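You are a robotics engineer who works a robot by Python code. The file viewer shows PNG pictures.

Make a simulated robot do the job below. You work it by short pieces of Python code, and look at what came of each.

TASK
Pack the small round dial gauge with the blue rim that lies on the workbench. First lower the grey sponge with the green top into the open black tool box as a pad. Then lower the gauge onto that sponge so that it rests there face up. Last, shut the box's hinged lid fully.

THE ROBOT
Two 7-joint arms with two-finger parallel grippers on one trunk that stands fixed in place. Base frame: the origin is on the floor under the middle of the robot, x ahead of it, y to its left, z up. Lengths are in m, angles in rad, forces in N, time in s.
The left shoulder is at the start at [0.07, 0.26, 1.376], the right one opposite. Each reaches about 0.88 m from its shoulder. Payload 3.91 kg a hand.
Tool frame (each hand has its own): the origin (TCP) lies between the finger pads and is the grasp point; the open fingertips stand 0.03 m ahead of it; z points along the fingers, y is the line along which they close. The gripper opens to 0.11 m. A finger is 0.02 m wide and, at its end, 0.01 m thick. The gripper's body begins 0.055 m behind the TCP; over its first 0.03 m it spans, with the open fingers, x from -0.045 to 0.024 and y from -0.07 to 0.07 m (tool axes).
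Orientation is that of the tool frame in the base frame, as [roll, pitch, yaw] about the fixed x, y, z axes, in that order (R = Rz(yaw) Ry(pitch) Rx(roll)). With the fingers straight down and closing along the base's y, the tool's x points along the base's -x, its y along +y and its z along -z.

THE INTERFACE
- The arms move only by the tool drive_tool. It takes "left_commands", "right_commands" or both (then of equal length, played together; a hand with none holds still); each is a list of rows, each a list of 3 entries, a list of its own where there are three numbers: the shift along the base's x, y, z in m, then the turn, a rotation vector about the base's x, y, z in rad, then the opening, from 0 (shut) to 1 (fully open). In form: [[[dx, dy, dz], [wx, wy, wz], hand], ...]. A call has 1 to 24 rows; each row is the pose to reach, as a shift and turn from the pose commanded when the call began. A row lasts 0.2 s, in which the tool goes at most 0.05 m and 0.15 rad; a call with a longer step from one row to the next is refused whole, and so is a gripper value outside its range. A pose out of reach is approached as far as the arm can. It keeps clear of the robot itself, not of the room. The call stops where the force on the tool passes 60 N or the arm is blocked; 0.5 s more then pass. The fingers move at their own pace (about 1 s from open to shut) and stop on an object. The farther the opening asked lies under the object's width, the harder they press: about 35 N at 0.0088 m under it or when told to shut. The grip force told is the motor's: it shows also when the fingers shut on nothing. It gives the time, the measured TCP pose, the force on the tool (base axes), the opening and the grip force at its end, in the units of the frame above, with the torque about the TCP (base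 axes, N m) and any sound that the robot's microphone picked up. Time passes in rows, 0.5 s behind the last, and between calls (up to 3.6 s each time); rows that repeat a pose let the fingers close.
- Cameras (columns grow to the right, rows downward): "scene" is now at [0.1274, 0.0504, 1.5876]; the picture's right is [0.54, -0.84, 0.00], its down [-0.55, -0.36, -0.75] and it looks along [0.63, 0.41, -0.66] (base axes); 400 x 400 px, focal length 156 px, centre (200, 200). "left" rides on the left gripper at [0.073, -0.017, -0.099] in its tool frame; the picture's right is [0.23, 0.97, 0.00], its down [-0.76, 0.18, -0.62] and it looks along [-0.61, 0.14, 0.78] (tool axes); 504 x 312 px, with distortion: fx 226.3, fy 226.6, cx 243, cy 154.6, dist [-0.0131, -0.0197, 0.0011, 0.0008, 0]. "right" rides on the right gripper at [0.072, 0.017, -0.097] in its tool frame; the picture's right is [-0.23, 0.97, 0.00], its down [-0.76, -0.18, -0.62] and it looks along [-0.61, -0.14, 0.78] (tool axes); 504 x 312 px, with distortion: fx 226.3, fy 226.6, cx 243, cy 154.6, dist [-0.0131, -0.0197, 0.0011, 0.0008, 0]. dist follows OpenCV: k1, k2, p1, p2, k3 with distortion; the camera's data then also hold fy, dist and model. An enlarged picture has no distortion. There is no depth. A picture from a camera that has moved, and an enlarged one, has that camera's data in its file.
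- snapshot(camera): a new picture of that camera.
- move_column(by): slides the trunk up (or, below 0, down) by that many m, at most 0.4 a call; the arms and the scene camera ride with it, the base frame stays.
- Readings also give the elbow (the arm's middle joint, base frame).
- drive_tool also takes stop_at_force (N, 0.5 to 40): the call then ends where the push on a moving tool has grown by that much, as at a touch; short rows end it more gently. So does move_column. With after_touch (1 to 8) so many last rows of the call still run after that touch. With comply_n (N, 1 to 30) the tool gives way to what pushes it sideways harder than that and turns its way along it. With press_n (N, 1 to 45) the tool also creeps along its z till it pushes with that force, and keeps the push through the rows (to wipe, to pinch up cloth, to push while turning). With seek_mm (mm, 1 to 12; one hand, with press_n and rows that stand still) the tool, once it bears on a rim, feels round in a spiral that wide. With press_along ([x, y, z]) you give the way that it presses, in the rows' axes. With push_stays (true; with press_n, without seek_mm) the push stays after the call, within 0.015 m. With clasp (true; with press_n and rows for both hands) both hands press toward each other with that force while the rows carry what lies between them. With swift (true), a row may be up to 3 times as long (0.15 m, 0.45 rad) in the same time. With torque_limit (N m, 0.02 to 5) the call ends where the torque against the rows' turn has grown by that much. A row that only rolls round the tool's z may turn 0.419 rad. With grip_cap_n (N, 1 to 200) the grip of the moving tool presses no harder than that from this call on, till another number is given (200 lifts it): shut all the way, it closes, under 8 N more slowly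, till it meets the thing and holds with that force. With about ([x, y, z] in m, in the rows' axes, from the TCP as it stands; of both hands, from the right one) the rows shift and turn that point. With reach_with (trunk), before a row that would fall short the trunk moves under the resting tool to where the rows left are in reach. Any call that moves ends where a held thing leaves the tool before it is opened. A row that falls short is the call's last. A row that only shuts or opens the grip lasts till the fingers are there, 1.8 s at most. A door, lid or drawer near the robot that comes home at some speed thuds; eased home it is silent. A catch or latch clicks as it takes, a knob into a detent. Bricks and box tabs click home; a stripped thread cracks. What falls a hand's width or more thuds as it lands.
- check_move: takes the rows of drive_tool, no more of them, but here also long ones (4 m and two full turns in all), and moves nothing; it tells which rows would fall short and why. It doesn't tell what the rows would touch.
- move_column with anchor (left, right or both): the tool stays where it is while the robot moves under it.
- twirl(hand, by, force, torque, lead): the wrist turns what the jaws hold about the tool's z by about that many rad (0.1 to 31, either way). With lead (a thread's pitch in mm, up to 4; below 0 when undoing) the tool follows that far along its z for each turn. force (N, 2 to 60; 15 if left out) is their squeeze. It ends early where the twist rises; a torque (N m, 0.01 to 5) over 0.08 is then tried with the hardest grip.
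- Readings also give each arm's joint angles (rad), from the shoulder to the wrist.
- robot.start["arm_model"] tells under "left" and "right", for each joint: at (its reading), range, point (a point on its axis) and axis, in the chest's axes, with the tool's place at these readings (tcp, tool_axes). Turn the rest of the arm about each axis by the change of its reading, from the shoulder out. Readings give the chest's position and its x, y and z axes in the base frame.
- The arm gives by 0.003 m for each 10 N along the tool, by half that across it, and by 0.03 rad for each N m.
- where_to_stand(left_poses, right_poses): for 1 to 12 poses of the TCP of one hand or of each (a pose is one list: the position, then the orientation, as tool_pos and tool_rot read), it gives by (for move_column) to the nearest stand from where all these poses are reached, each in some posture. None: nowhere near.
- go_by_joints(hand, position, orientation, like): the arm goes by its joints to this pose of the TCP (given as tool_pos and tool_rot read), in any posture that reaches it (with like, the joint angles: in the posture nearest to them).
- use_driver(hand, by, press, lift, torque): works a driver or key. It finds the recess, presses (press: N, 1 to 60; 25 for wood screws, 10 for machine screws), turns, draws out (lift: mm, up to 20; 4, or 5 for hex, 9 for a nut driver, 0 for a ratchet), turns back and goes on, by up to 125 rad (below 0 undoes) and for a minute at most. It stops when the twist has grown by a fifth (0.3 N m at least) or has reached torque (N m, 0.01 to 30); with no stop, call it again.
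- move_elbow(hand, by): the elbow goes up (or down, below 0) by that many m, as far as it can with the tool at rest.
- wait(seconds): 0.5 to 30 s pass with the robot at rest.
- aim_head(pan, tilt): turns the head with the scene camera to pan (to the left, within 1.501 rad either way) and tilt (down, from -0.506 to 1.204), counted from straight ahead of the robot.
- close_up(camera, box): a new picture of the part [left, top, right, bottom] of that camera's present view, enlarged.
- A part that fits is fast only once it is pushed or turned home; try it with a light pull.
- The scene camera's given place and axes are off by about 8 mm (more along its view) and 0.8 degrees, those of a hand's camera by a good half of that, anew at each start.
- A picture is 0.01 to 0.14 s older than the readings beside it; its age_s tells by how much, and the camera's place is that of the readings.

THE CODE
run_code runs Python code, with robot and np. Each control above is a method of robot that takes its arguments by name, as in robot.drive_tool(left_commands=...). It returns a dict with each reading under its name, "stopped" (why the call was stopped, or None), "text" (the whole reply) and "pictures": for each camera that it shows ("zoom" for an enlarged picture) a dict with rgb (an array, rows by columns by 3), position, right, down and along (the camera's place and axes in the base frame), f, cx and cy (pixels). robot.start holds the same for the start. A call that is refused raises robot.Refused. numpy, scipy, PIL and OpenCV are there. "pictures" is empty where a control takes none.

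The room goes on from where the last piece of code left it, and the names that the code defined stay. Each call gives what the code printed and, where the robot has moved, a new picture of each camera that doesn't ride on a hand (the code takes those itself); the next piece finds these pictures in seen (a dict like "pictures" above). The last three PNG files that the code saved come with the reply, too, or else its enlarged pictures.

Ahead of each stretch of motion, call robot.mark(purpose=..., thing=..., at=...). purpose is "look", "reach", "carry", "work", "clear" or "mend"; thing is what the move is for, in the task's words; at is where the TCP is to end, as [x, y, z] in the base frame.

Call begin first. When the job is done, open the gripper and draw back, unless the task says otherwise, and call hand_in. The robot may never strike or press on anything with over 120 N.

Request:
begin()

```text
The code runs in /workdir/runs/start0.
clock: 0.0
left_tool_pos: [0.4126, 0.509, 1.3894]
left_tool_rot: [-3.141, 0.0, 3.14]
left_force: [0.9, -0.5, 0.3]
left_ft_torque: [-0.01, -0.04, 0.01]
left_grip_width: 0.11
left_grasp_force: 0.0
left_joint angles: [-0.192, 2.459, 0.164, 1.749, -1.241, 0.824, 2.063]
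left_elbow: [0.1553, 0.4939, 1.6592]
right_tool_pos: [0.3833, 0.0527, 1.4019]
right_tool_rot: [3.141, -0.001, 3.139]
right_force: [-0.1, 0.4, -0.1]
right_ft_torque: [0.02, -0.04, 0.03]
right_grip_width: 0.1101
right_grasp_force: 0.0
right_joint angles: [2.578, -0.098, -1.857, 1.681, -0.99, 0.946, -2.789]
right_elbow: [0.2766, -0.1933, 1.6862]
trunk travel left (down, up): [-0.886, 0.054]
chest position: [-0.0003, -0.0, 1.3754]
chest axes: [[1.0, -0.0004, -0.0001], [0.0004, 1.0, -0.0002], [0.0001, 0.0002, 1.0]]
head pan, tilt: [0.576, 0.721]
at 0 s; pictures: scene
```

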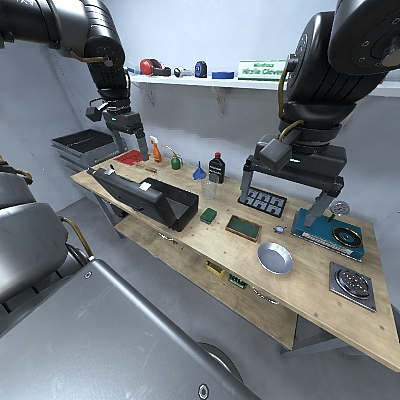

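```python
print(robot.start.keys())
print(robot.start['text'])
print(robot.start['arm_model'])
from PIL import Image
def save(p,name,scale=1):
    im=Image.fromarray(p['rgb'])
    if scale!=1: im=im.resize((int(im.width*scale),int(im.height*scale)),Image.LANCZOS)
    im.save(name)
def info(p):
    return {k:v for k,v in p.items() if k!='rgb'}
s0=robot.start['pictures']['scene']
print(info(s0))
z=robot.close_up(camera='scene',box=[80,130,220,270])
print(z['text']); z1=z['pictures']['zoom']; print(info(z1),z1['rgb'].shape)
save(z1,'z1.png')
z2=robot.close_up(camera='scene',box=[190,170,310,290])['pictures']['zoom']
save(z2,'z2.png')
```

```text
dict_keys(['stopped', 'text', 'clock', 'left_tool_pos', 'left_tool_rot', 'left_force', 'left_ft_torque', 'left_grip_width', 'left_grasp_force', 'left_joint angles', 'left_elbow', 'right_tool_pos', 'right_tool_rot', 'right_force', 'right_ft_torque', 'right_grip_width', 'right_grasp_force', 'right_joint angles', 'right_elbow', 'trunk travel left (down, up)', 'chest position', 'chest axes', 'head pan, tilt', 'pictures', 'arm_model'])
clock: 0.0
left_tool_pos: [0.4126, 0.509, 1.3894]
left_tool_rot: [-3.141, 0.0, 3.14]
left_force: [0.9, -0.5, 0.3]
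left_ft_torque: [-0.01, -0.04, 0.01]
left_grip_width: 0.11
left_grasp_force: 0.0
left_joint angles: [-0.192, 2.459, 0.164, 1.749, -1.241, 0.824, 2.063]
left_elbow: [0.1553, 0.4939, 1.6592]
right_tool_pos: [0.3833, 0.0527, 1.4019]
right_tool_rot: [3.141, -0.001, 3.139]
right_force: [-0.1, 0.4, -0.1]
right_ft_torque: [0.02, -0.04, 0.03]
right_grip_width: 0.1101
right_grasp_force: 0.0
right_joint angles: [2.578, -0.098, -1.857, 1.681, -0.99, 0.946, -2.789]
right_elbow: [0.2766, -0.1933, 1.6862]
trunk travel left (down, up): [-0.886, 0.054]
chest position: [-0.0003, -0.0, 1.3754]
chest axes: [[1.0, -0.0004, -0.0001], [0.0004, 1.0, -0.0002], [0.0001, 0.0002, 1.0]]
head pan, tilt: [0.576, 0.721]
{'left': {'at': [-0.19146, 2.45865, 0.16424, 1.74899, -1.24041, 0.82432, 2.06211], 'range': [[-1.15192, 2.96706], [-0.40143, 2.56563], [-2.56563, 2.56563], [0.03491, 2.51327], [-1.46608, 1.46608], [-2.00713, 2.00713], [-3.00197, 3.00197]], 'point': [[0.0698, 0.1875, 0.0001], [0.0698, 0.2598, 0.0001], [0.0866, 0.3315, 0.0866], [0.1563, 0.4947, 0.2857], [0.3859, 0.4583, 0.2574], [0.4127, 0.5085, 0.2047], [0.4128, 0.5085, 0.1497]], 'axis': [[0.0, -1.0, -0.0002], [0.9817, 0.0, -0.1903], [-0.1476, -0.631, -0.7616], [0.042, 0.7654, -0.6422], [-0.3204, -0.5985, -0.7343], [-0.8815, 0.4721, -0.0002], [-0.0003, -0.0002, 1.0]], 'slides': [False, False, False, False, False, False, False], 'tcp': [0.4128, 0.5085, 0.0147], 'tool_axes': [[-1.0, 0.0003, -0.0003], [0.0003, 1.0, 0.0002], [0.0003, 0.0002, -1.0]]}, 'right': {'at': [2.57785, -0.09774, -1.85755, 1.68093, -0.98943, 0.94667, -2.78851], 'range': [[-1.15192, 2.96706], [-0.40143, 2.56563], [-2.56563, 2.56563], [0.03491, 2.51327], [-1.46608, 1.46608], [-2.00713, 2.00713], [-3.00197, 3.00197]], 'point': [[0.0698, -0.1881, 0.0], [0.0698, -0.2605, 0.0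], [0.1302, -0.2494, 0.0955], [0.2769, -0.194, 0.3113], [0.324, 0.0299, 0.2619], [0.383, 0.0517, 0.2165], [0.3829, 0.0517, 0.1615]], 'axis': [[0.0, -1.0, -0.0002], [0.8454, 0.0001, -0.5342], [0.5317, 0.0974, 0.8413], [-0.8256, 0.2814, 0.4891], [0.5492, 0.2017, 0.811], [-0.3451, 0.9386, 0.0003], [-0.0008, 0.0, -1.0]], 'slides': [False, False, False, False, False, False, False], 'tcp': [0.3828, 0.0517, 0.0265], 'tool_axes': [[-1.0, 0.0007, 0.0008], [0.0007, 1.0, 0.0], [-0.0008, 0.0, -1.0]]}}
{'position': array([0.1274, 0.0504, 1.5876]), 'right': array([ 5.440e-01, -8.391e-01,  1.000e-04]), 'down': array([-0.5537, -0.3591, -0.7513]), 'along': array([ 0.6305,  0.4087, -0.6599]), 'f': 156.1, 'cx': 200.0, 'cy': 200.0, 'age_s': 0.041}
2.86 times; it has an f, cx and cy of its own
{'position': array([0.1274, 0.0504, 1.5876]), 'right': array([ 5.440e-01, -8.391e-01,  1.000e-04]), 'down': array([-0.5537, -0.3591, -0.7513]), 'along': array([ 0.6305,  0.4087, -0.6599]), 'f': 446.0, 'cx': 342.9, 'cy': 200.0, 'age_s': 0.041} (400, 400, 3)
at 0 s; pictures: z1.png, z2.png
```

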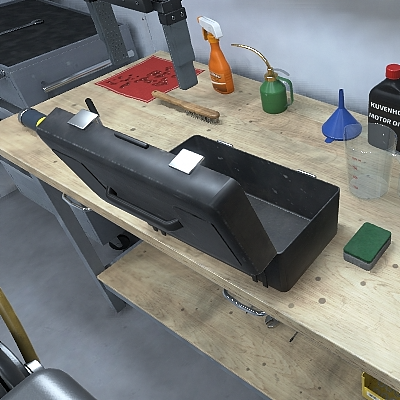

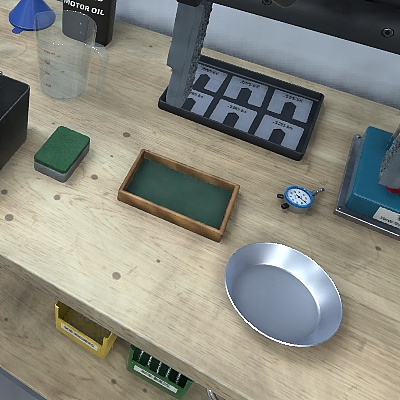

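```python
L0=robot.snapshot(camera='left')['pictures']['left']
R0=robot.snapshot(camera='right')['pictures']['right']
print(info(L0)); print(info(R0))
save(L0,'L0.png',2); save(R0,'R0.png',2); save(s0,'s0.png',2.5)
```

```text
{'position': array([0.3399, 0.4907, 1.4889]), 'right': array([-2.264e-01,  9.740e-01,  4.000e-04]), 'down': array([0.7615, 0.1767, 0.6237]), 'along': array([ 0.6073,  0.1415, -0.7817]), 'f': 226.3, 'cx': 243.0, 'cy': 154.6, 'fy': 226.6, 'dist': array([-0.0131, -0.0197,  0.0011,  0.0008,  0.    ]), 'model': 'radial', 'age_s': 0.044}
{'position': array([0.3096, 0.0694, 1.4989]), 'right': array([2.275e-01, 9.738e-01, 2.000e-04]), 'down': array([ 0.7611, -0.1779,  0.6238]), 'along': array([ 0.6074, -0.1418, -0.7817]), 'f': 226.3, 'cx': 243.0, 'cy': 154.6, 'fy': 226.6, 'dist': array([-0.0131, -0.0197,  0.0011,  0.0008,  0.    ]), 'model': 'radial', 'age_s': 0.041}
at 0 s; pictures: L0.png, R0.png, s0.png
```

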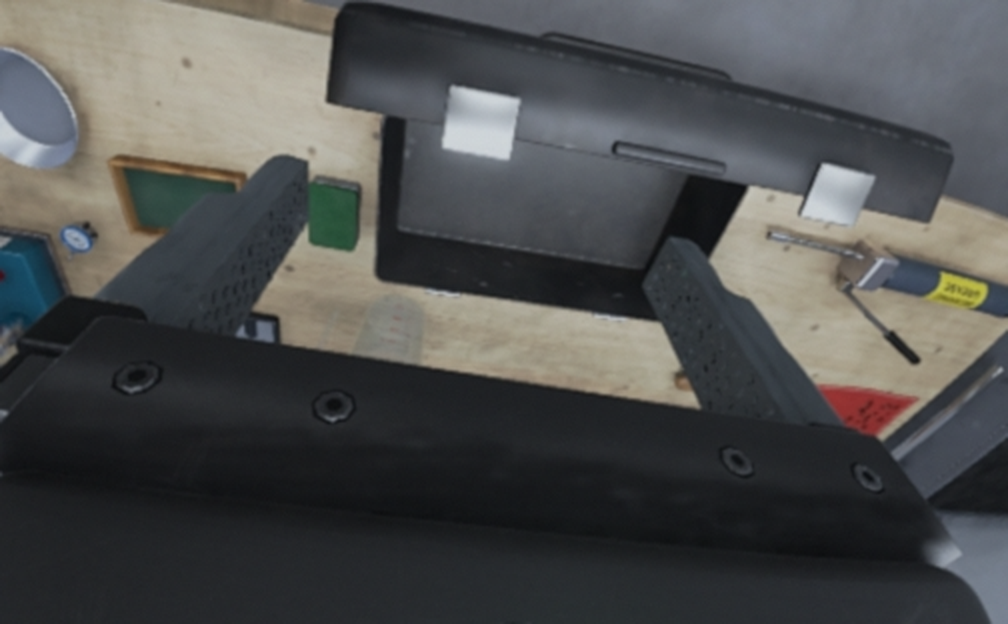

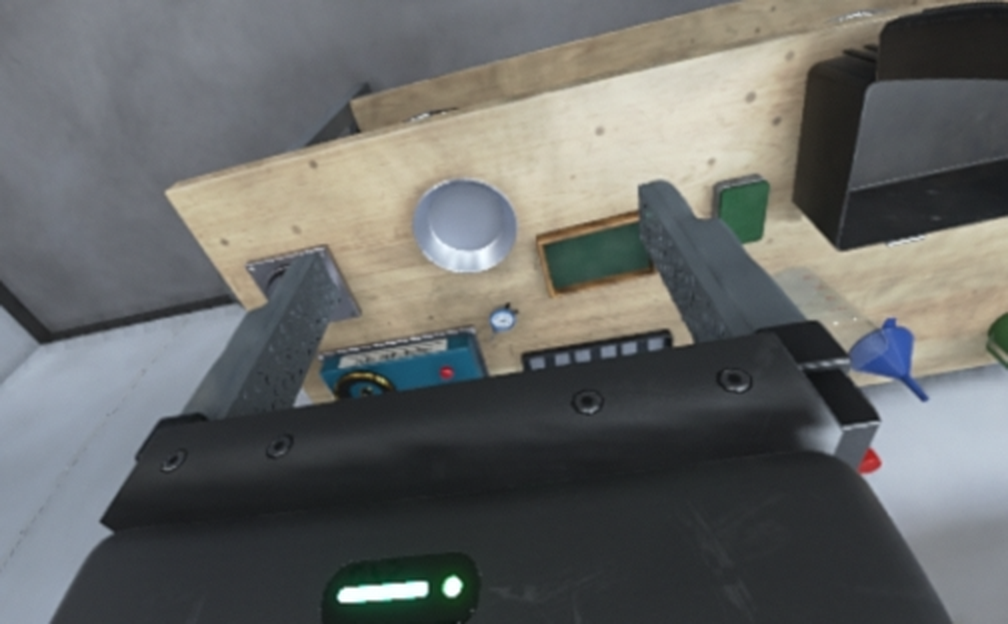

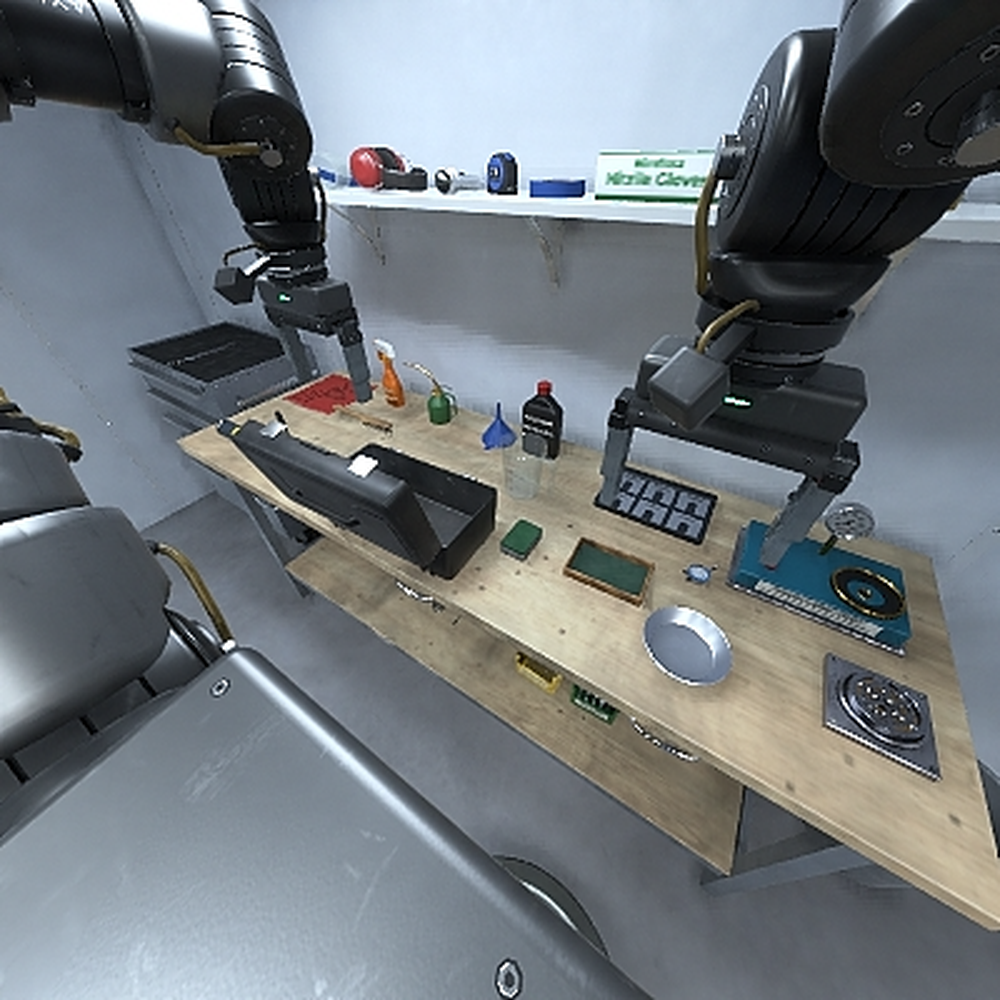

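```python
import cv2
def ray(p,u,v):
    fx=p['f']; fy=p.get('fy',fx)
    if 'dist' in p and p['dist'] is not None:
        K=np.array([[fx,0,p['cx']],[0,fy,p['cy']],[0,0,1]])
        x,y=cv2.undistortPoints(np.array([[[u,v]]],float),K,np.array(p['dist'],float))[0,0]
    else:
        x=(u-p['cx'])/fx; y=(v-p['cy'])/fy
    d=np.array(p['along'])+x*np.array(p['right'])+y*np.array(p['down'])
    return np.array(p['position'],float),d/np.linalg.norm(d)
def onz(p,u,v,z):
    o,d=ray(p,u,v); return o+d*(z-o[2])/d[2]
def tri(*obs):
    A=np.zeros((3,3)); b=np.zeros(3); rs=[]
    for p,u,v in obs:
        o,d=ray(p,u,v); M=np.eye(3)-np.outer(d,d); A+=M; b+=M@o; rs.append((o,M))
    X=np.linalg.solve(A,b)
    return X.round(4),[round(float(np.linalg.norm(M@(X-o))),4) for o,M in rs]
def proj(p,X):
    X=np.atleast_2d(np.array(X,float))-p['position']
    c=np.stack([X@p['right'],X@p['down'],X@p['along']],1)
    fx=p['f']; fy=p.get('fy',fx)
    K=np.array([[fx,0,p['cx']],[0,fy,p['cy']],[0,0,1]])
    d=np.array(p['dist'],float) if 'dist' in p else np.zeros(5)
    return cv2.projectPoints(c,np.zeros(3),np.zeros(3),K,d)[0][:,0]
def zoom(cam,box,name=None,scale=2):
    p=robot.close_up(camera=cam,box=box)['pictures']['zoom']
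    if name: save(p,name,scale)
    return p
zgS=zoom('scene',[265,214,295,244],'a.png')
zgR=zoom('right',[226,134,278,186],'b.png')
zgL=zoom('left',[14,94,66,146],'c.png')
for p in (zgS,zgR,zgL): print(info(p),p['rgb'].shape)
```

```text
{'position': array([0.1274, 0.0504, 1.5876]), 'right': array([ 5.440e-01, -8.391e-01,  1.000e-04]), 'down': array([-0.5537, -0.3591, -0.7513]), 'along': array([ 0.6305,  0.4087, -0.6599]), 'f': 2081.5, 'cx': -866.7, 'cy': -186.7, 'age_s': 0.041} (400, 400, 3)
{'position': array([0.3096, 0.0694, 1.4989]), 'right': array([2.275e-01, 9.738e-01, 2.000e-04]), 'down': array([ 0.7611, -0.1779,  0.6238]), 'along': array([ 0.6074, -0.1418, -0.7817]), 'f': 1363.9, 'cx': 197.5, 'cy': 123.7, 'age_s': 0.041} (313, 504, 3)
{'position': array([0.3399, 0.4907, 1.4889]), 'right': array([-2.264e-01,  9.740e-01,  4.000e-04]), 'down': array([0.7615, 0.1767, 0.6237]), 'along': array([ 0.6073,  0.1415, -0.7817]), 'f': 1288.2, 'cx': 1449.7, 'cy': 363.3, 'age_s': 0.044} (313, 504, 3)
at 0 s; pictures: a.png, b.png, c.png
```

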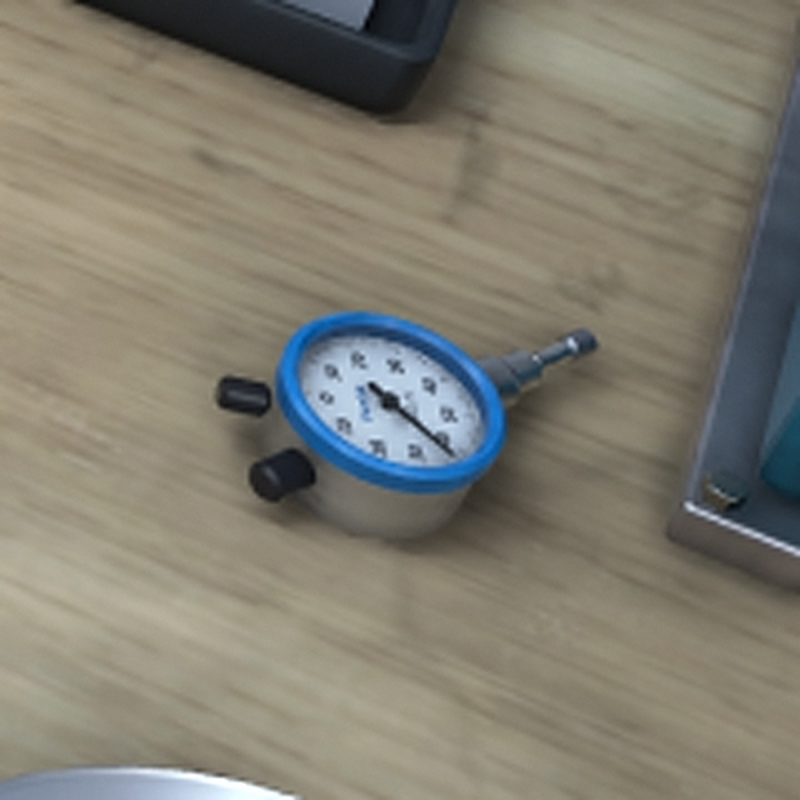

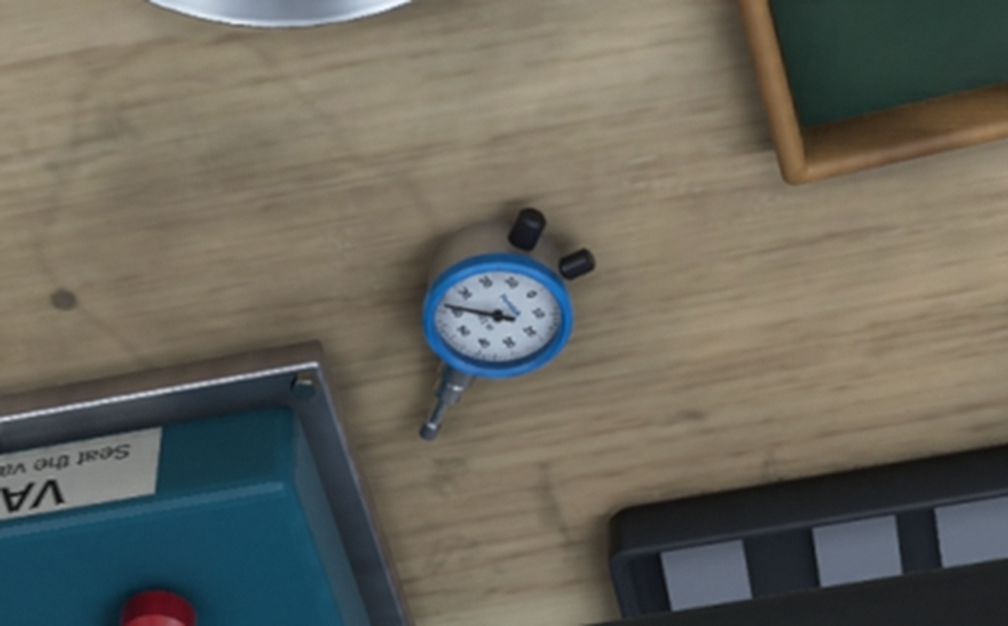

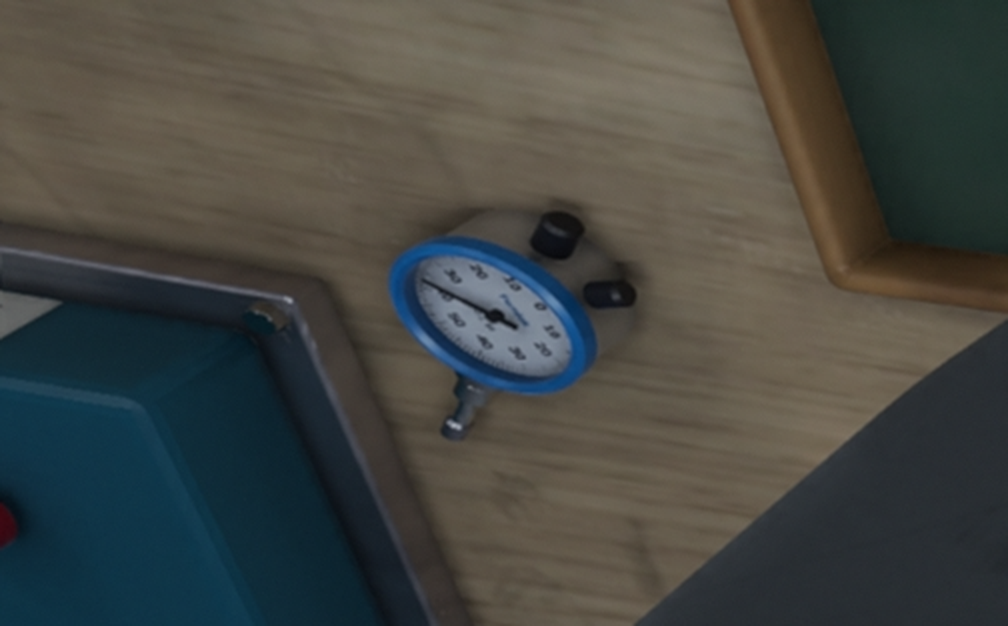

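```python
print('gauge centre',tri((zgS,389/2,400/2),(zgR,498/2,315/2),(zgL,495/2,316/2)), tri((zgR,498/2,315/2),(zgL,495/2,316/2)))
print('stem tip',tri((zgS,585/2,342/2),(zgR,428/2,433/2),(zgL,453/2,430/2)))
print('knob top',tri((zgS,268/2,482/2),(zgR,531/2,217/2),(zgL,562/2,222/2)))
print('knob side',tri((zgS,225/2,393/2),(zgR,589/2,259/2),(zgL,627/2,292/2)))
print('tray corner',tri((zgR,793/2,176/2),(zgL,838/2,280/2)))
print('bolt',tri((zgS,725/2,490/2),(zgR,303/2,388/2),(zgL,262/2,320/2)))
zsS=zoom('scene',[193,200,223,230],'a.png')
zsR=zoom('right',[340,78,400,132],'b.png')
zsL=zoom('left',[138,80,198,134],'c.png')
```

```text
gauge centre (array([ 0.7844, -0.0158,  0.9295]), [0.0057, 0.0043, 0.0017]) (array([ 0.7798, -0.0116,  0.9321]), [0.0004, 0.0004])
stem tip (array([ 0.8316, -0.0465,  0.9196]), [0.0059, 0.0048, 0.0015])
knob top (array([ 0.7614, -0.0015,  0.9183]), [0.0059, 0.0041, 0.0023])
knob side (array([0.7761, 0.0113, 0.922 ]), [0.0058, 0.0041, 0.0022])
tray corner (array([0.7502, 0.0729, 0.9325]), [0.0, 0.0])
bolt (array([ 0.8014, -0.0757,  0.9256]), [0.0056, 0.0047, 0.0013])
at 0 s; pictures: a.png, b.png, c.png
```

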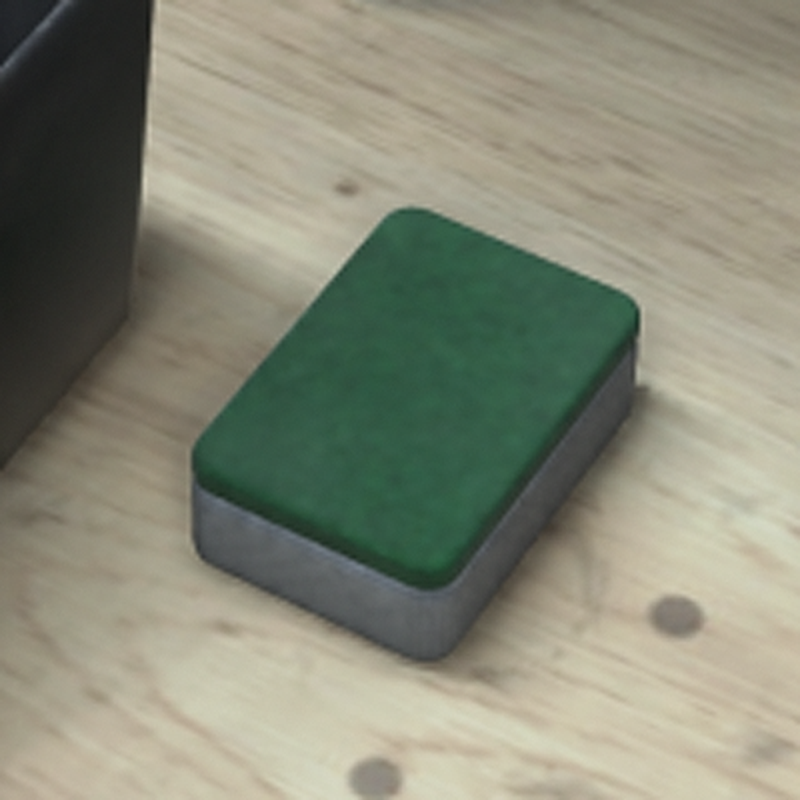

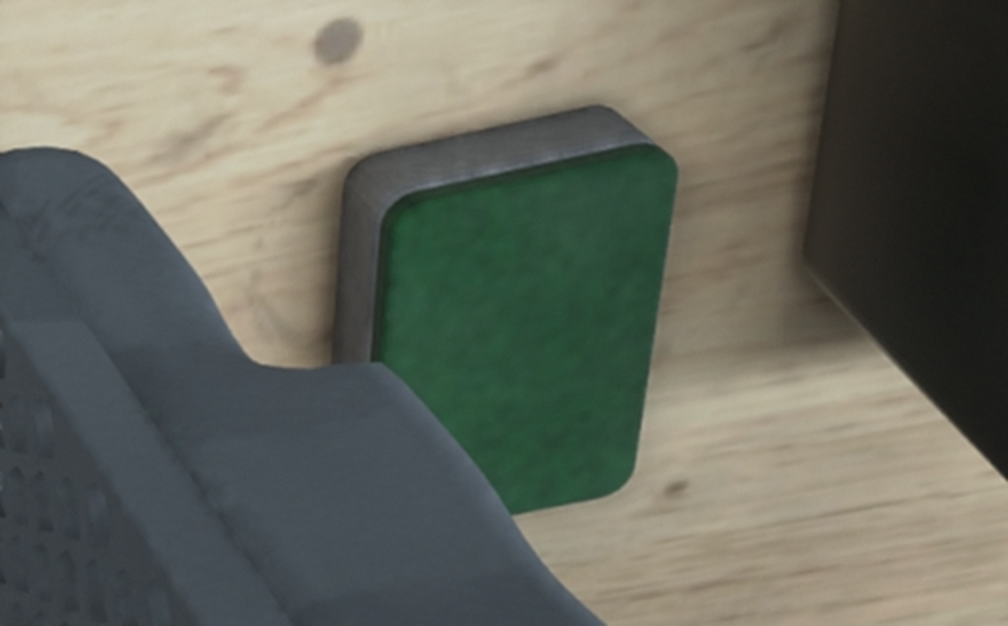

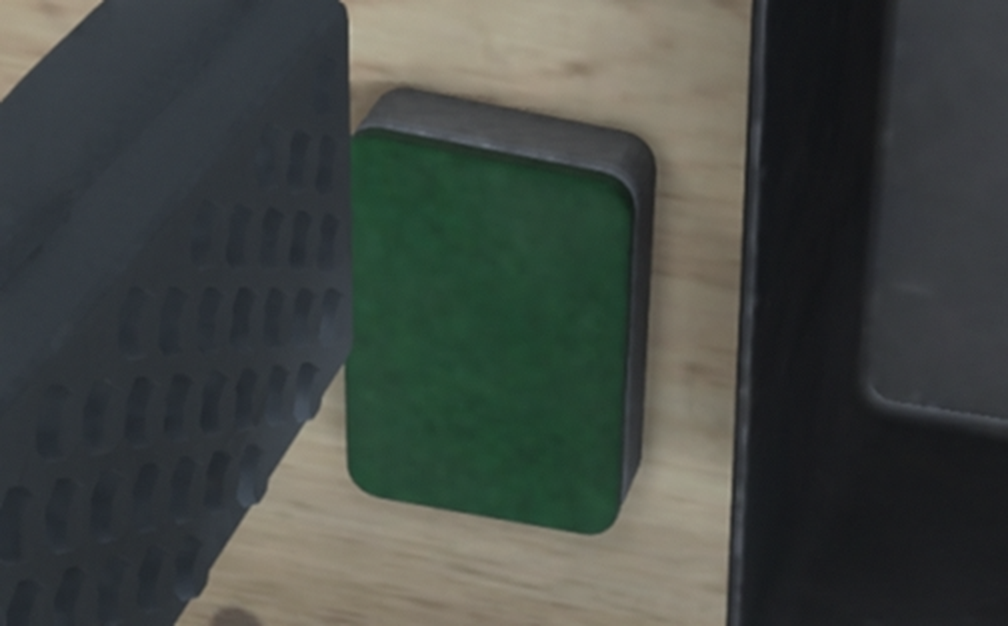

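```python
print('knot1',tri((zsS,375/2,778/2),(zsR,337/2,40/2)))
print('knot2',tri((zsS,346/2,187/2),(zsR,677/2,488/2)))
print('knot3',tri((zsS,677/2,616/2),(zsL,235/2,625/2)))
print('mark',tri((zsR,543/2,66/2),(zsL,578/2,68/2)), tri((zsS,220/2,626/2),(zsR,543/2,66/2),(zsL,578/2,68/2)))
print('sp near-left top',tri((zsR,683/2,142/2),(zsL,634/2,182/2)))
print('sp far-left top',tri((zsR,632/2,492/2),(zsL,617/2,537/2)))
print('sp near-right top',tri((zsR,390/2,205/2),(zsL,352/2,130/2)))
zbS=zoom('scene',[130,170,210,250],'a.png',2.5)
zbR=zoom('right',[380,0,504,130],'b.png')
zbL=zoom('left',[160,0,400,170],'c.png')
```

```text
knot1 (array([0.5805, 0.301 , 0.9312]), [0.0015, 0.0015])
knot2 (array([0.7114, 0.3872, 0.9421]), [0.0013, 0.0013])
knot3 (array([0.7363, 0.289 , 0.8929]), [0.0446, 0.0446])
mark (array([0.6111, 0.3634, 0.8998]), [0.0024, 0.0024]) (array([0.613 , 0.3619, 0.9004]), [0.0049, 0.0014, 0.0047])
sp near-left top (array([0.6227, 0.3831, 0.9283]), [0.0025, 0.0025])
sp far-left top (array([0.7177, 0.3844, 0.9297]), [0.0018, 0.0018])
sp near-right top (array([0.6252, 0.3198, 0.9259]), [0.0021, 0.0021])
at 0 s; pictures: a.png, b.png, c.png
```

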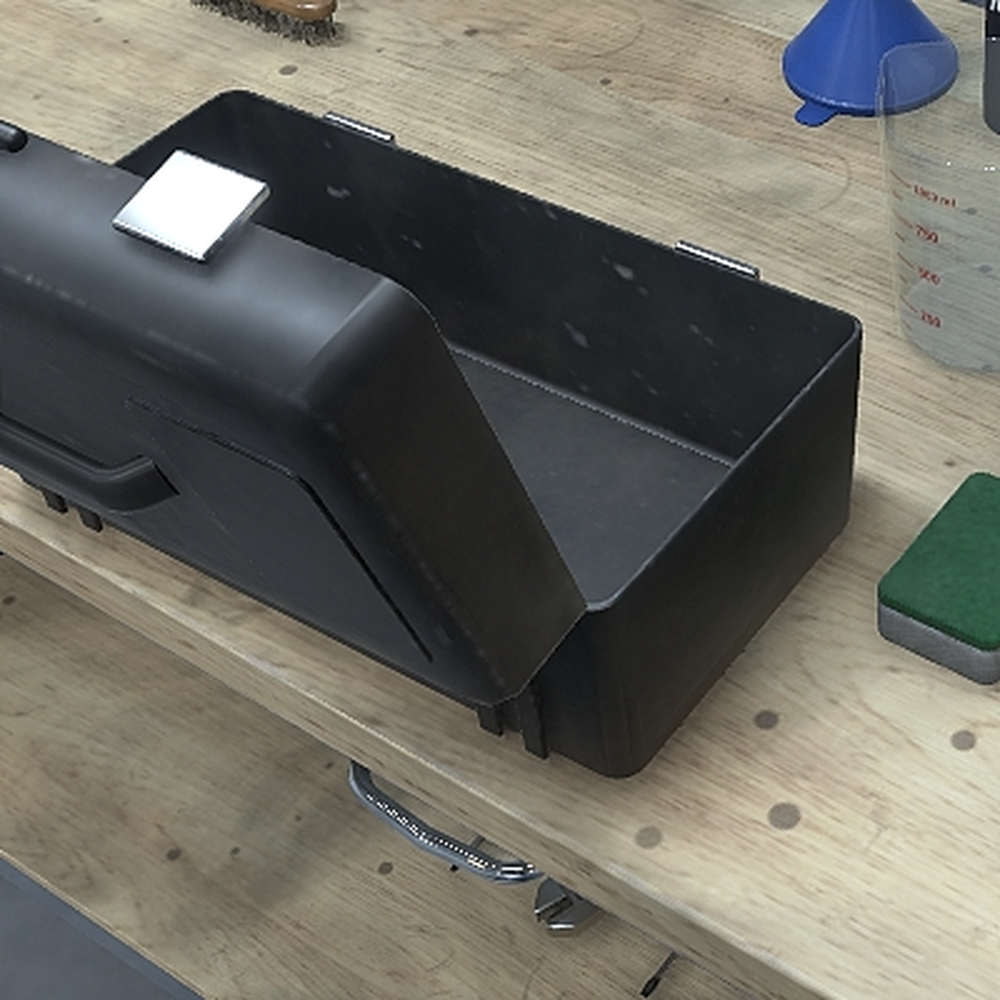

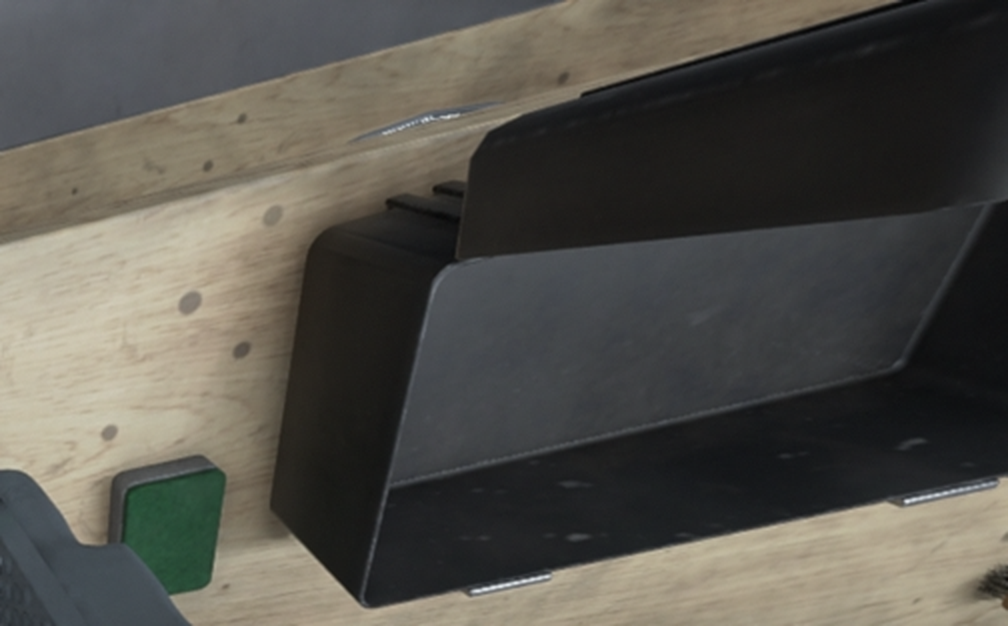

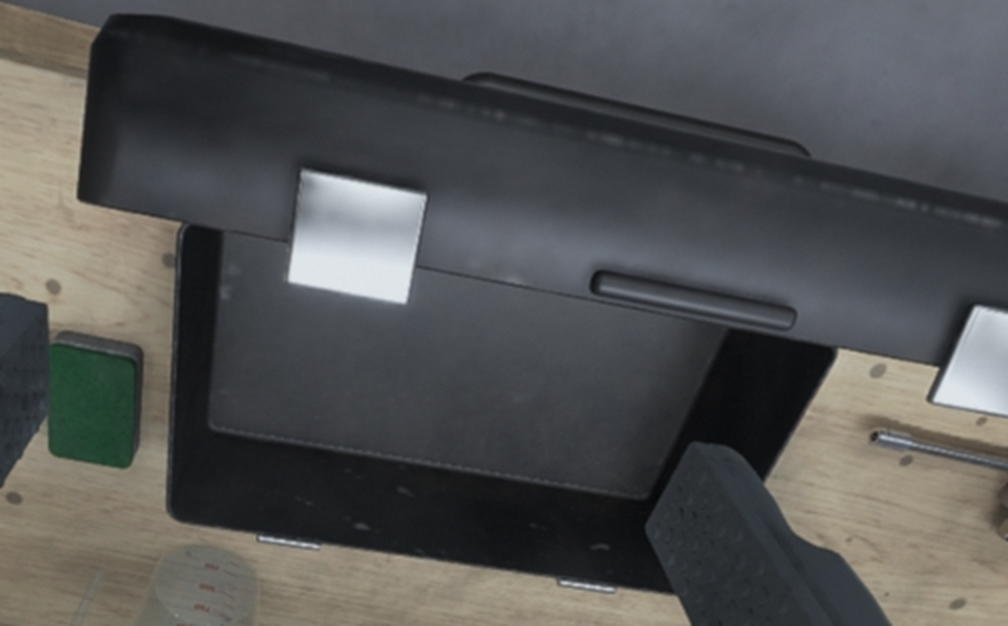

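```python
from scipy.optimize import least_squares
from scipy.spatial.transform import Rotation as Ro
def O(p,cam,u,v,s=2): return (p,cam,u/s,v/s)
pts={
'g':[O(zgS,'S',389,400),O(zgR,'R',498,315),O(zgL,'L',495,316)],
'stem':[O(zgS,'S',585,342),O(zgR,'R',428,433),O(zgL,'L',453,430)],
'knobT':[O(zgS,'S',268,482),O(zgR,'R',531,217),O(zgL,'L',562,222)],
'knobS':[O(zgS,'S',225,393),O(zgR,'R',589,259),O(zgL,'L',627,292)],
'bolt':[O(zgS,'S',725,490),O(zgR,'R',303,388),O(zgL,'L',262,320)],
'T_mark':[O(zsS,'S',220,626),O(zsR,'R',543,66),O(zsL,'L',578,68)],
'T_k2':[O(zsS,'S',346,187),O(zsR,'R',677,488)],
'T_k3':[O(zsS,'S',677,616),O(zbL,'L',14,498)],
'T_a':[O(zsS,'S',375,778),O(zsR,'R',337,40),O(zbL,'L',53,287)],
'T_b':[O(zbS,'S',766,719,2.5),O(zbR,'R',241,350),O(zbL,'L',168,260)],
'T_c':[O(zbS,'S',783,815,2.5),O(zbR,'R',190,302)],
'T_d':[O(zbS,'S',648,837,2.5),O(zbR,'R',272,215)],
'k1a':[O(zbS,'S',757,275,2.5),O(zbR,'R',470,592),O(zbL,'L',258,538)],
'k1b':[O(zbS,'S',679,243,2.5),O(zbR,'R',551,576),O(zbL,'L',320,546)],
'k2a':[O(zbS,'S',393,138,2.5),O(zbR,'R',903,501),O(zbL,'L',559,582)],
'k2b':[O(zbS,'S',326,114,2.5),O(zbR,'R',997,484),O(zbL,'L',616,590)],
'sc1':[O(zbS,'S',624,271,2.5),O(zbR,'R',573,484),O(zbL,'L',362,526)],
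'sc2':[O(zbS,'S',338,191,2.5),O(zbR,'R',913,443),O(zbL,'L',600,547)],
'l1':[O(zbS,'S',204,259,2.5),O(zbL,'L',302,169)],
'l2':[O(zbS,'S',112,224,2.5),O(zbL,'L',427,193)],
'l3':[O(zbS,'S',176,150,2.5),O(zbL,'L',407,303)],
'l4':[O(zbS,'S',269,186,2.5),O(zbL,'L',288,281)],
'floorFL':[O(zbR,'R',903,368),O(zbL,'L',648,498)],
}
del pts['T_k3']
CORR={'S':np.zeros(6),'L':np.zeros(6),'R':np.zeros(6)}
def corr(p,c):
    if isinstance(c,str): c=CORR[c]
    Rm=np.stack([p['right'],p['down'],p['along']],1)
    R2=Rm@Ro.from_rotvec(c[3:]).as_matrix()
    q=dict(p); q['position']=p['position']+Rm@c[:3]; q['right'],q['down'],q['along']=R2.T
    return q
def ba(pts):
    names=list(pts)
    X0=np.array([tri(*[(p,u,v) for p,c,u,v in pts[n]])[0] for n in names])
    def res(x):
        C={'S':x[0:6],'L':x[6:12],'R':x[12:18]}; zt=x[18]; X=x[19:].reshape(-1,3); r=[]
        for n,Xi in zip(names,X):
            for p,c,u,v in pts[n]:
                o,d=ray(corr(p,C[c]),u,v); w=Xi-o; w/=np.linalg.norm(w)
                r+=list((w-d)/0.0012)
            if n.startswith('T_'): r.append((Xi[2]-zt)/0.0005)
        for c,sp,sr in (('S',.005,.008),('L',.003,.005),('R',.003,.005)):
            r+=list(C[c][:3]/sp)+list(C[c][3:]/sr)
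        return np.array(r)
    s=least_squares(res,np.r_[np.zeros(18),0.9,X0.ravel()],loss='soft_l1')
    x=s.x
    CORR.update({'S':x[0:6],'L':x[6:12],'R':x[12:18]})
    print('cost',s.cost,'table',x[18]); print({k:v.round(4) for k,v in CORR.items()})
    out=dict(zip(names,x[19:].reshape(-1,3)))
    for n in names: print(n,out[n].round(4),tri(*[(corr(p,c),u,v) for p,c,u,v in pts[n]])[1])
    return out
P=ba(pts)
zlL=zoom('left',[330,30,504,170],'a.png')
zlS=zoom('scene',[80,150,160,230],'b.png',2.5)
zcS=zoom('scene',[180,140,250,210],'c.png',2.5)
```

```text
cost 54.20989968908819 table 0.9012228448019969
{'S': array([-0.0012,  0.0077, -0.0021,  0.0072, -0.0095,  0.0019]), 'L': array([-0.0016,  0.0008,  0.007 ,  0.0006,  0.0013,  0.0006]), 'R': array([ 0.0011,  0.0005, -0.006 ,  0.0005, -0.0012, -0.0032])}
g [ 0.7855 -0.0121  0.9254] [0.0002, 0.0003, 0.0002]
stem [ 0.8326 -0.0426  0.9157] [0.0002, 0.0003, 0.0]
knobT [0.7623 0.0023 0.9141] [0.0004, 0.0002, 0.0002]
knobS [0.7768 0.0153 0.9183] [0.0002, 0.0002, 0.0002]
bolt [ 0.8031 -0.0724  0.9209] [0.0003, 0.0001, 0.0003]
T_mark [0.6103 0.3658 0.9013] [0.0006, 0.0006, 0.0002]
T_k2 [0.7403 0.4153 0.9012] [0.0002, 0.0002]
T_a [0.5933 0.3176 0.9012] [0.0002, 0.0003, 0.0001]
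T_b [0.5557 0.3969 0.9012] [0.0003, 0.0005, 0.0003]
T_c [0.5179 0.3607 0.9012] [0.0002, 0.0002]
T_d [0.4779 0.4019 0.9012] [0.0002, 0.0002]
k1a [0.6915 0.4937 1.0224] [0.0008, 0.0005, 0.0005]
k1b [0.6889 0.5377 1.0232] [0.0002, 0.0004, 0.0006]
k2a [0.6807 0.7162 1.0235] [0.0006, 0.0005, 0.0003]
k2b [0.6786 0.7605 1.0239] [0.0006, 0.0009, 0.0003]
sc1 [0.6798 0.5666 0.9999] [0.0098, 0.021, 0.0118]
sc2 [0.6705 0.7546 0.9821] [0.0005, 0.0002, 0.0004]
l1 [0.4047 0.485  1.2187] [0.0004, 0.0004]
l2 [0.4026 0.5236 1.2184] [0.0001, 0.0001]
l3 [0.4335 0.525  1.2284] [0.0003, 0.0003]
l4 [0.4359 0.4866 1.227 ] [0.0002, 0.0002]
floorFL [0.6601 0.8114 0.91  ] [0.0005, 0.0005]
at 0 s; pictures: a.png, b.png, c.png
```

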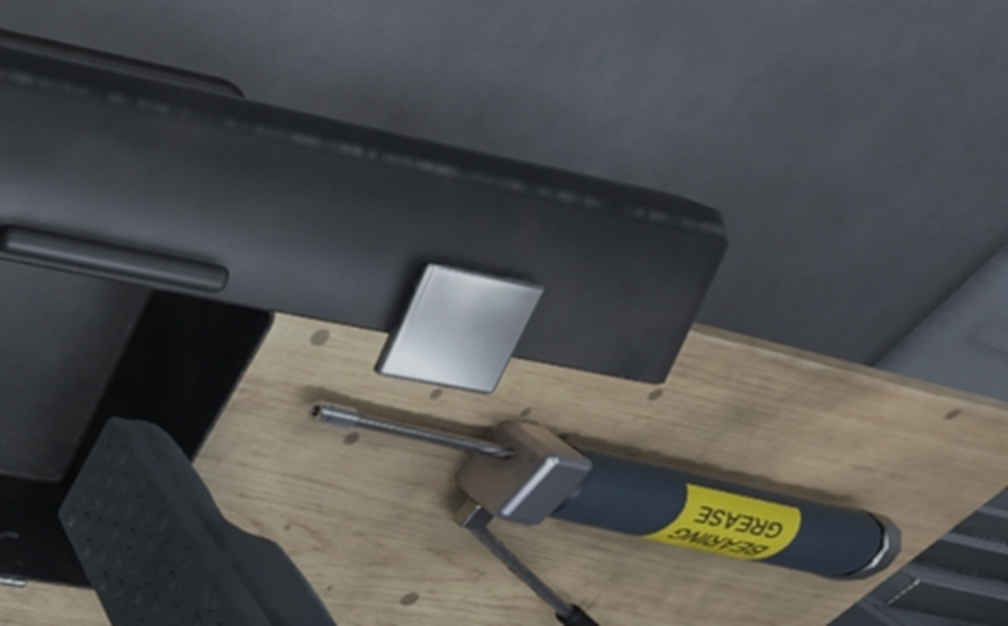

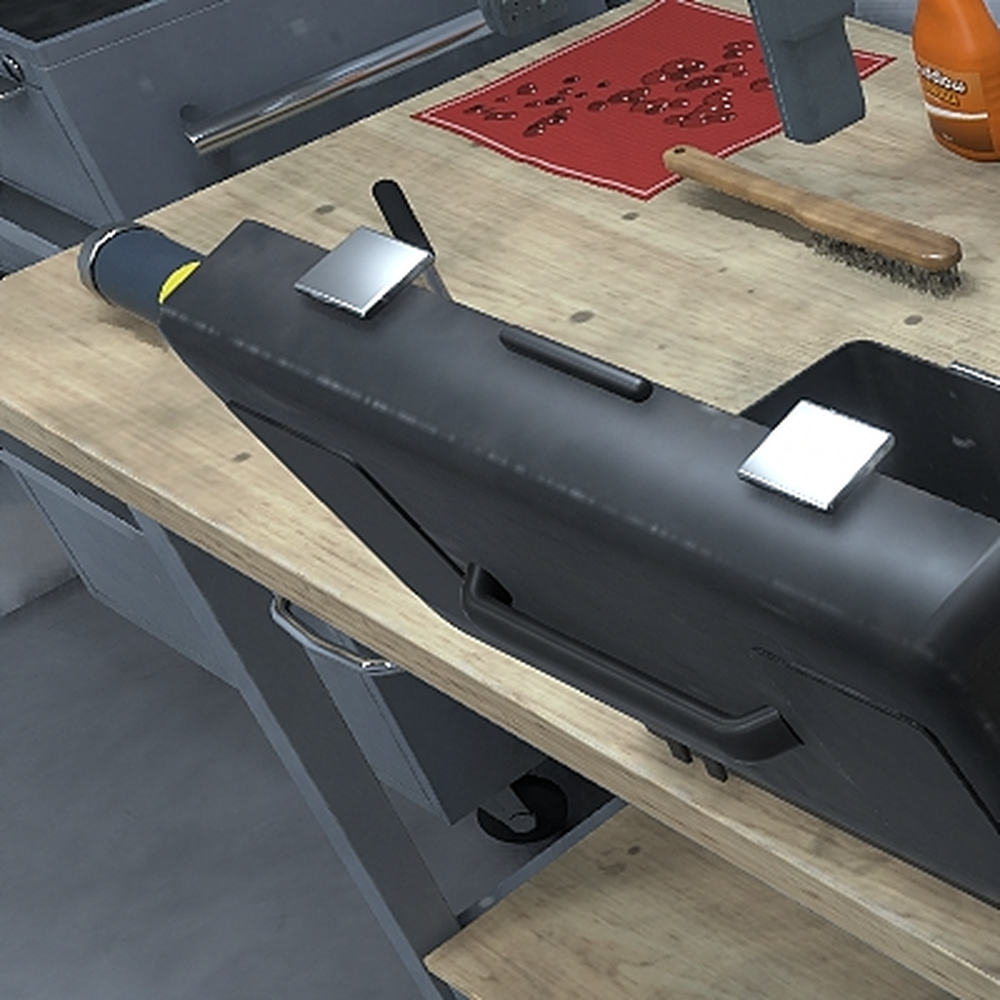

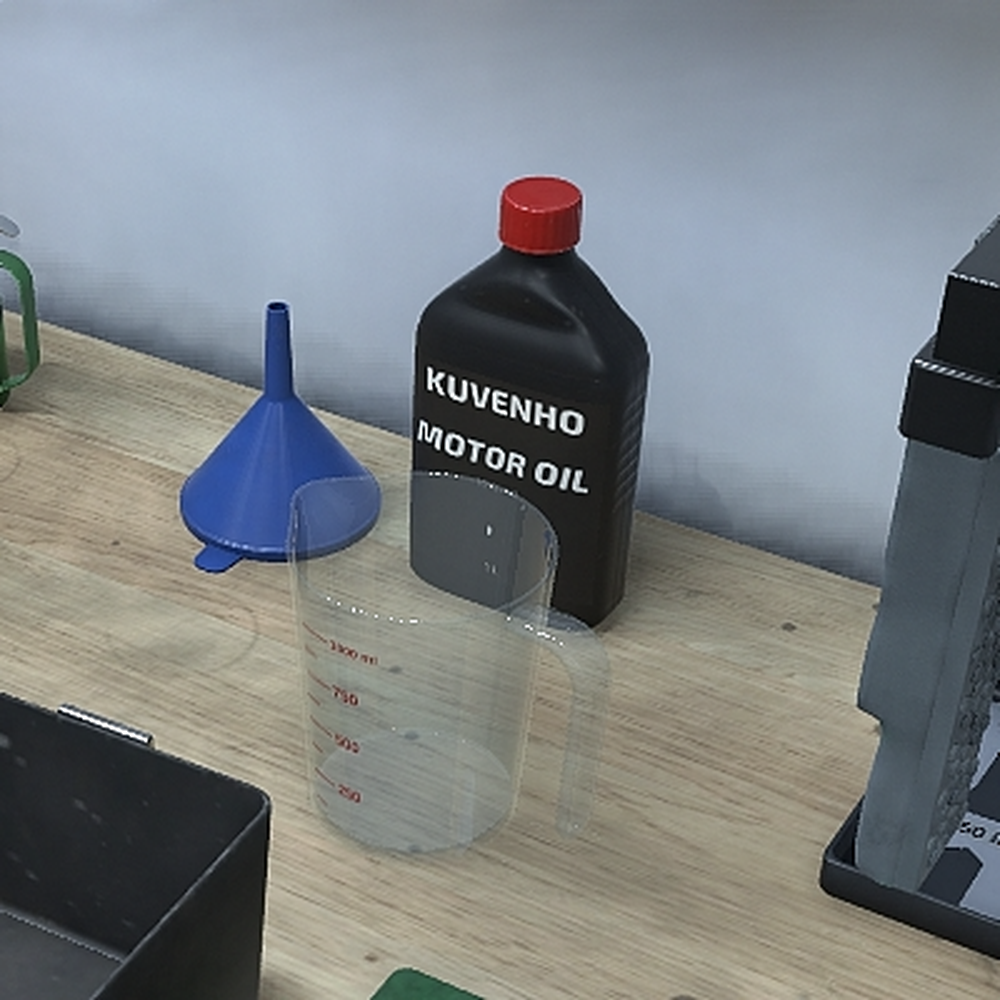

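```python
del pts['sc1']
pts['m1']=[O(zlS,'S',362,316,2.5),O(zlL,'L',428,264)]
pts['m2']=[O(zlS,'S',295,287,2.5),O(zlL,'L',543,284)]
pts['m3']=[O(zlS,'S',361,226,2.5),O(zlL,'L',492,392)]
pts['m4']=[O(zlS,'S',432,255,2.5),O(zlL,'L',379,372)]
pts['lidL']=[O(zlS,'S',246,220,2.5),O(zlL,'L',664,382)]
pts['T_e']=[O(zlS,'S',581,317,2.5),O(zlL,'L',409,598)]
P=ba(pts)
def pz(p,c,u,v,z,s=2): return onz(corr(p,c),u/s,v/s,z).round(4)
```

```text
cost 10.256560192909124 table 0.8976074349285588
{'S': array([-0.0014,  0.0066, -0.0025,  0.0051, -0.0082,  0.0021]), 'L': array([-0.0018,  0.0008,  0.0084,  0.0003,  0.0024,  0.0004]), 'R': array([ 0.0012,  0.0004, -0.0054, -0.0001, -0.0028, -0.0037])}
g [ 0.7894 -0.014   0.9209] [0.0002, 0.0003, 0.0001]
stem [ 0.837  -0.0449  0.9109] [0.0003, 0.0003, 0.0]
knobT [7.661e-01 5.000e-04 9.095e-01] [0.0004, 0.0002, 0.0002]
knobS [0.7806 0.0136 0.9138] [0.0003, 0.0003, 0.0002]
bolt [ 0.8073 -0.0748  0.9161] [0.0002, 0.0001, 0.0003]
T_mark [0.6124 0.3661 0.8977] [0.0006, 0.0005, 0.0001]
T_k2 [0.7428 0.4155 0.8976] [0.0001, 0.0001]
T_a [0.5954 0.3176 0.8976] [0.0002, 0.0004, 0.0002]
T_b [0.5576 0.3973 0.8976] [0.0004, 0.0004, 0.0002]
T_c [0.5195 0.361  0.8976] [0.0003, 0.0003]
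T_d [0.4793 0.4023 0.8976] [0.0003, 0.0003]
k1a [0.6939 0.4944 1.0193] [0.0008, 0.0005, 0.0006]
k1b [0.6913 0.5387 1.0201] [0.0003, 0.0002, 0.0005]
k2a [0.6835 0.7182 1.0199] [0.0007, 0.0007, 0.0004]
k2b [0.6814 0.7628 1.0201] [0.0005, 0.0008, 0.0002]
sc2 [0.6733 0.757  0.978 ] [0.0004, 0.0003, 0.0005]
l1 [0.4057 0.4853 1.2178] [0.0003, 0.0003]
l2 [0.4035 0.5239 1.2176] [0.0002, 0.0002]
l3 [0.4344 0.5254 1.2276] [0.0003, 0.0003]
l4 [0.4368 0.487  1.2261] [0.0002, 0.0002]
floorFL [0.6632 0.8145 0.9049] [0.0004, 0.0004]
m1 [0.396  0.7131 1.2158] [0.0002, 0.0002]
m2 [0.3933 0.7502 1.217 ] [0.0002, 0.0002]
m3 [0.4252 0.7528 1.2257] [0.0, 0.0]
m4 [0.4277 0.7145 1.2243] [0.0001, 0.0001]
lidL [0.4126 0.8156 1.2153] [0.0004, 0.0004]
T_e [0.7107 1.1626 0.8976] [0.0007, 0.0007]
at 0 s; pictures: none, as the robot has not moved
```

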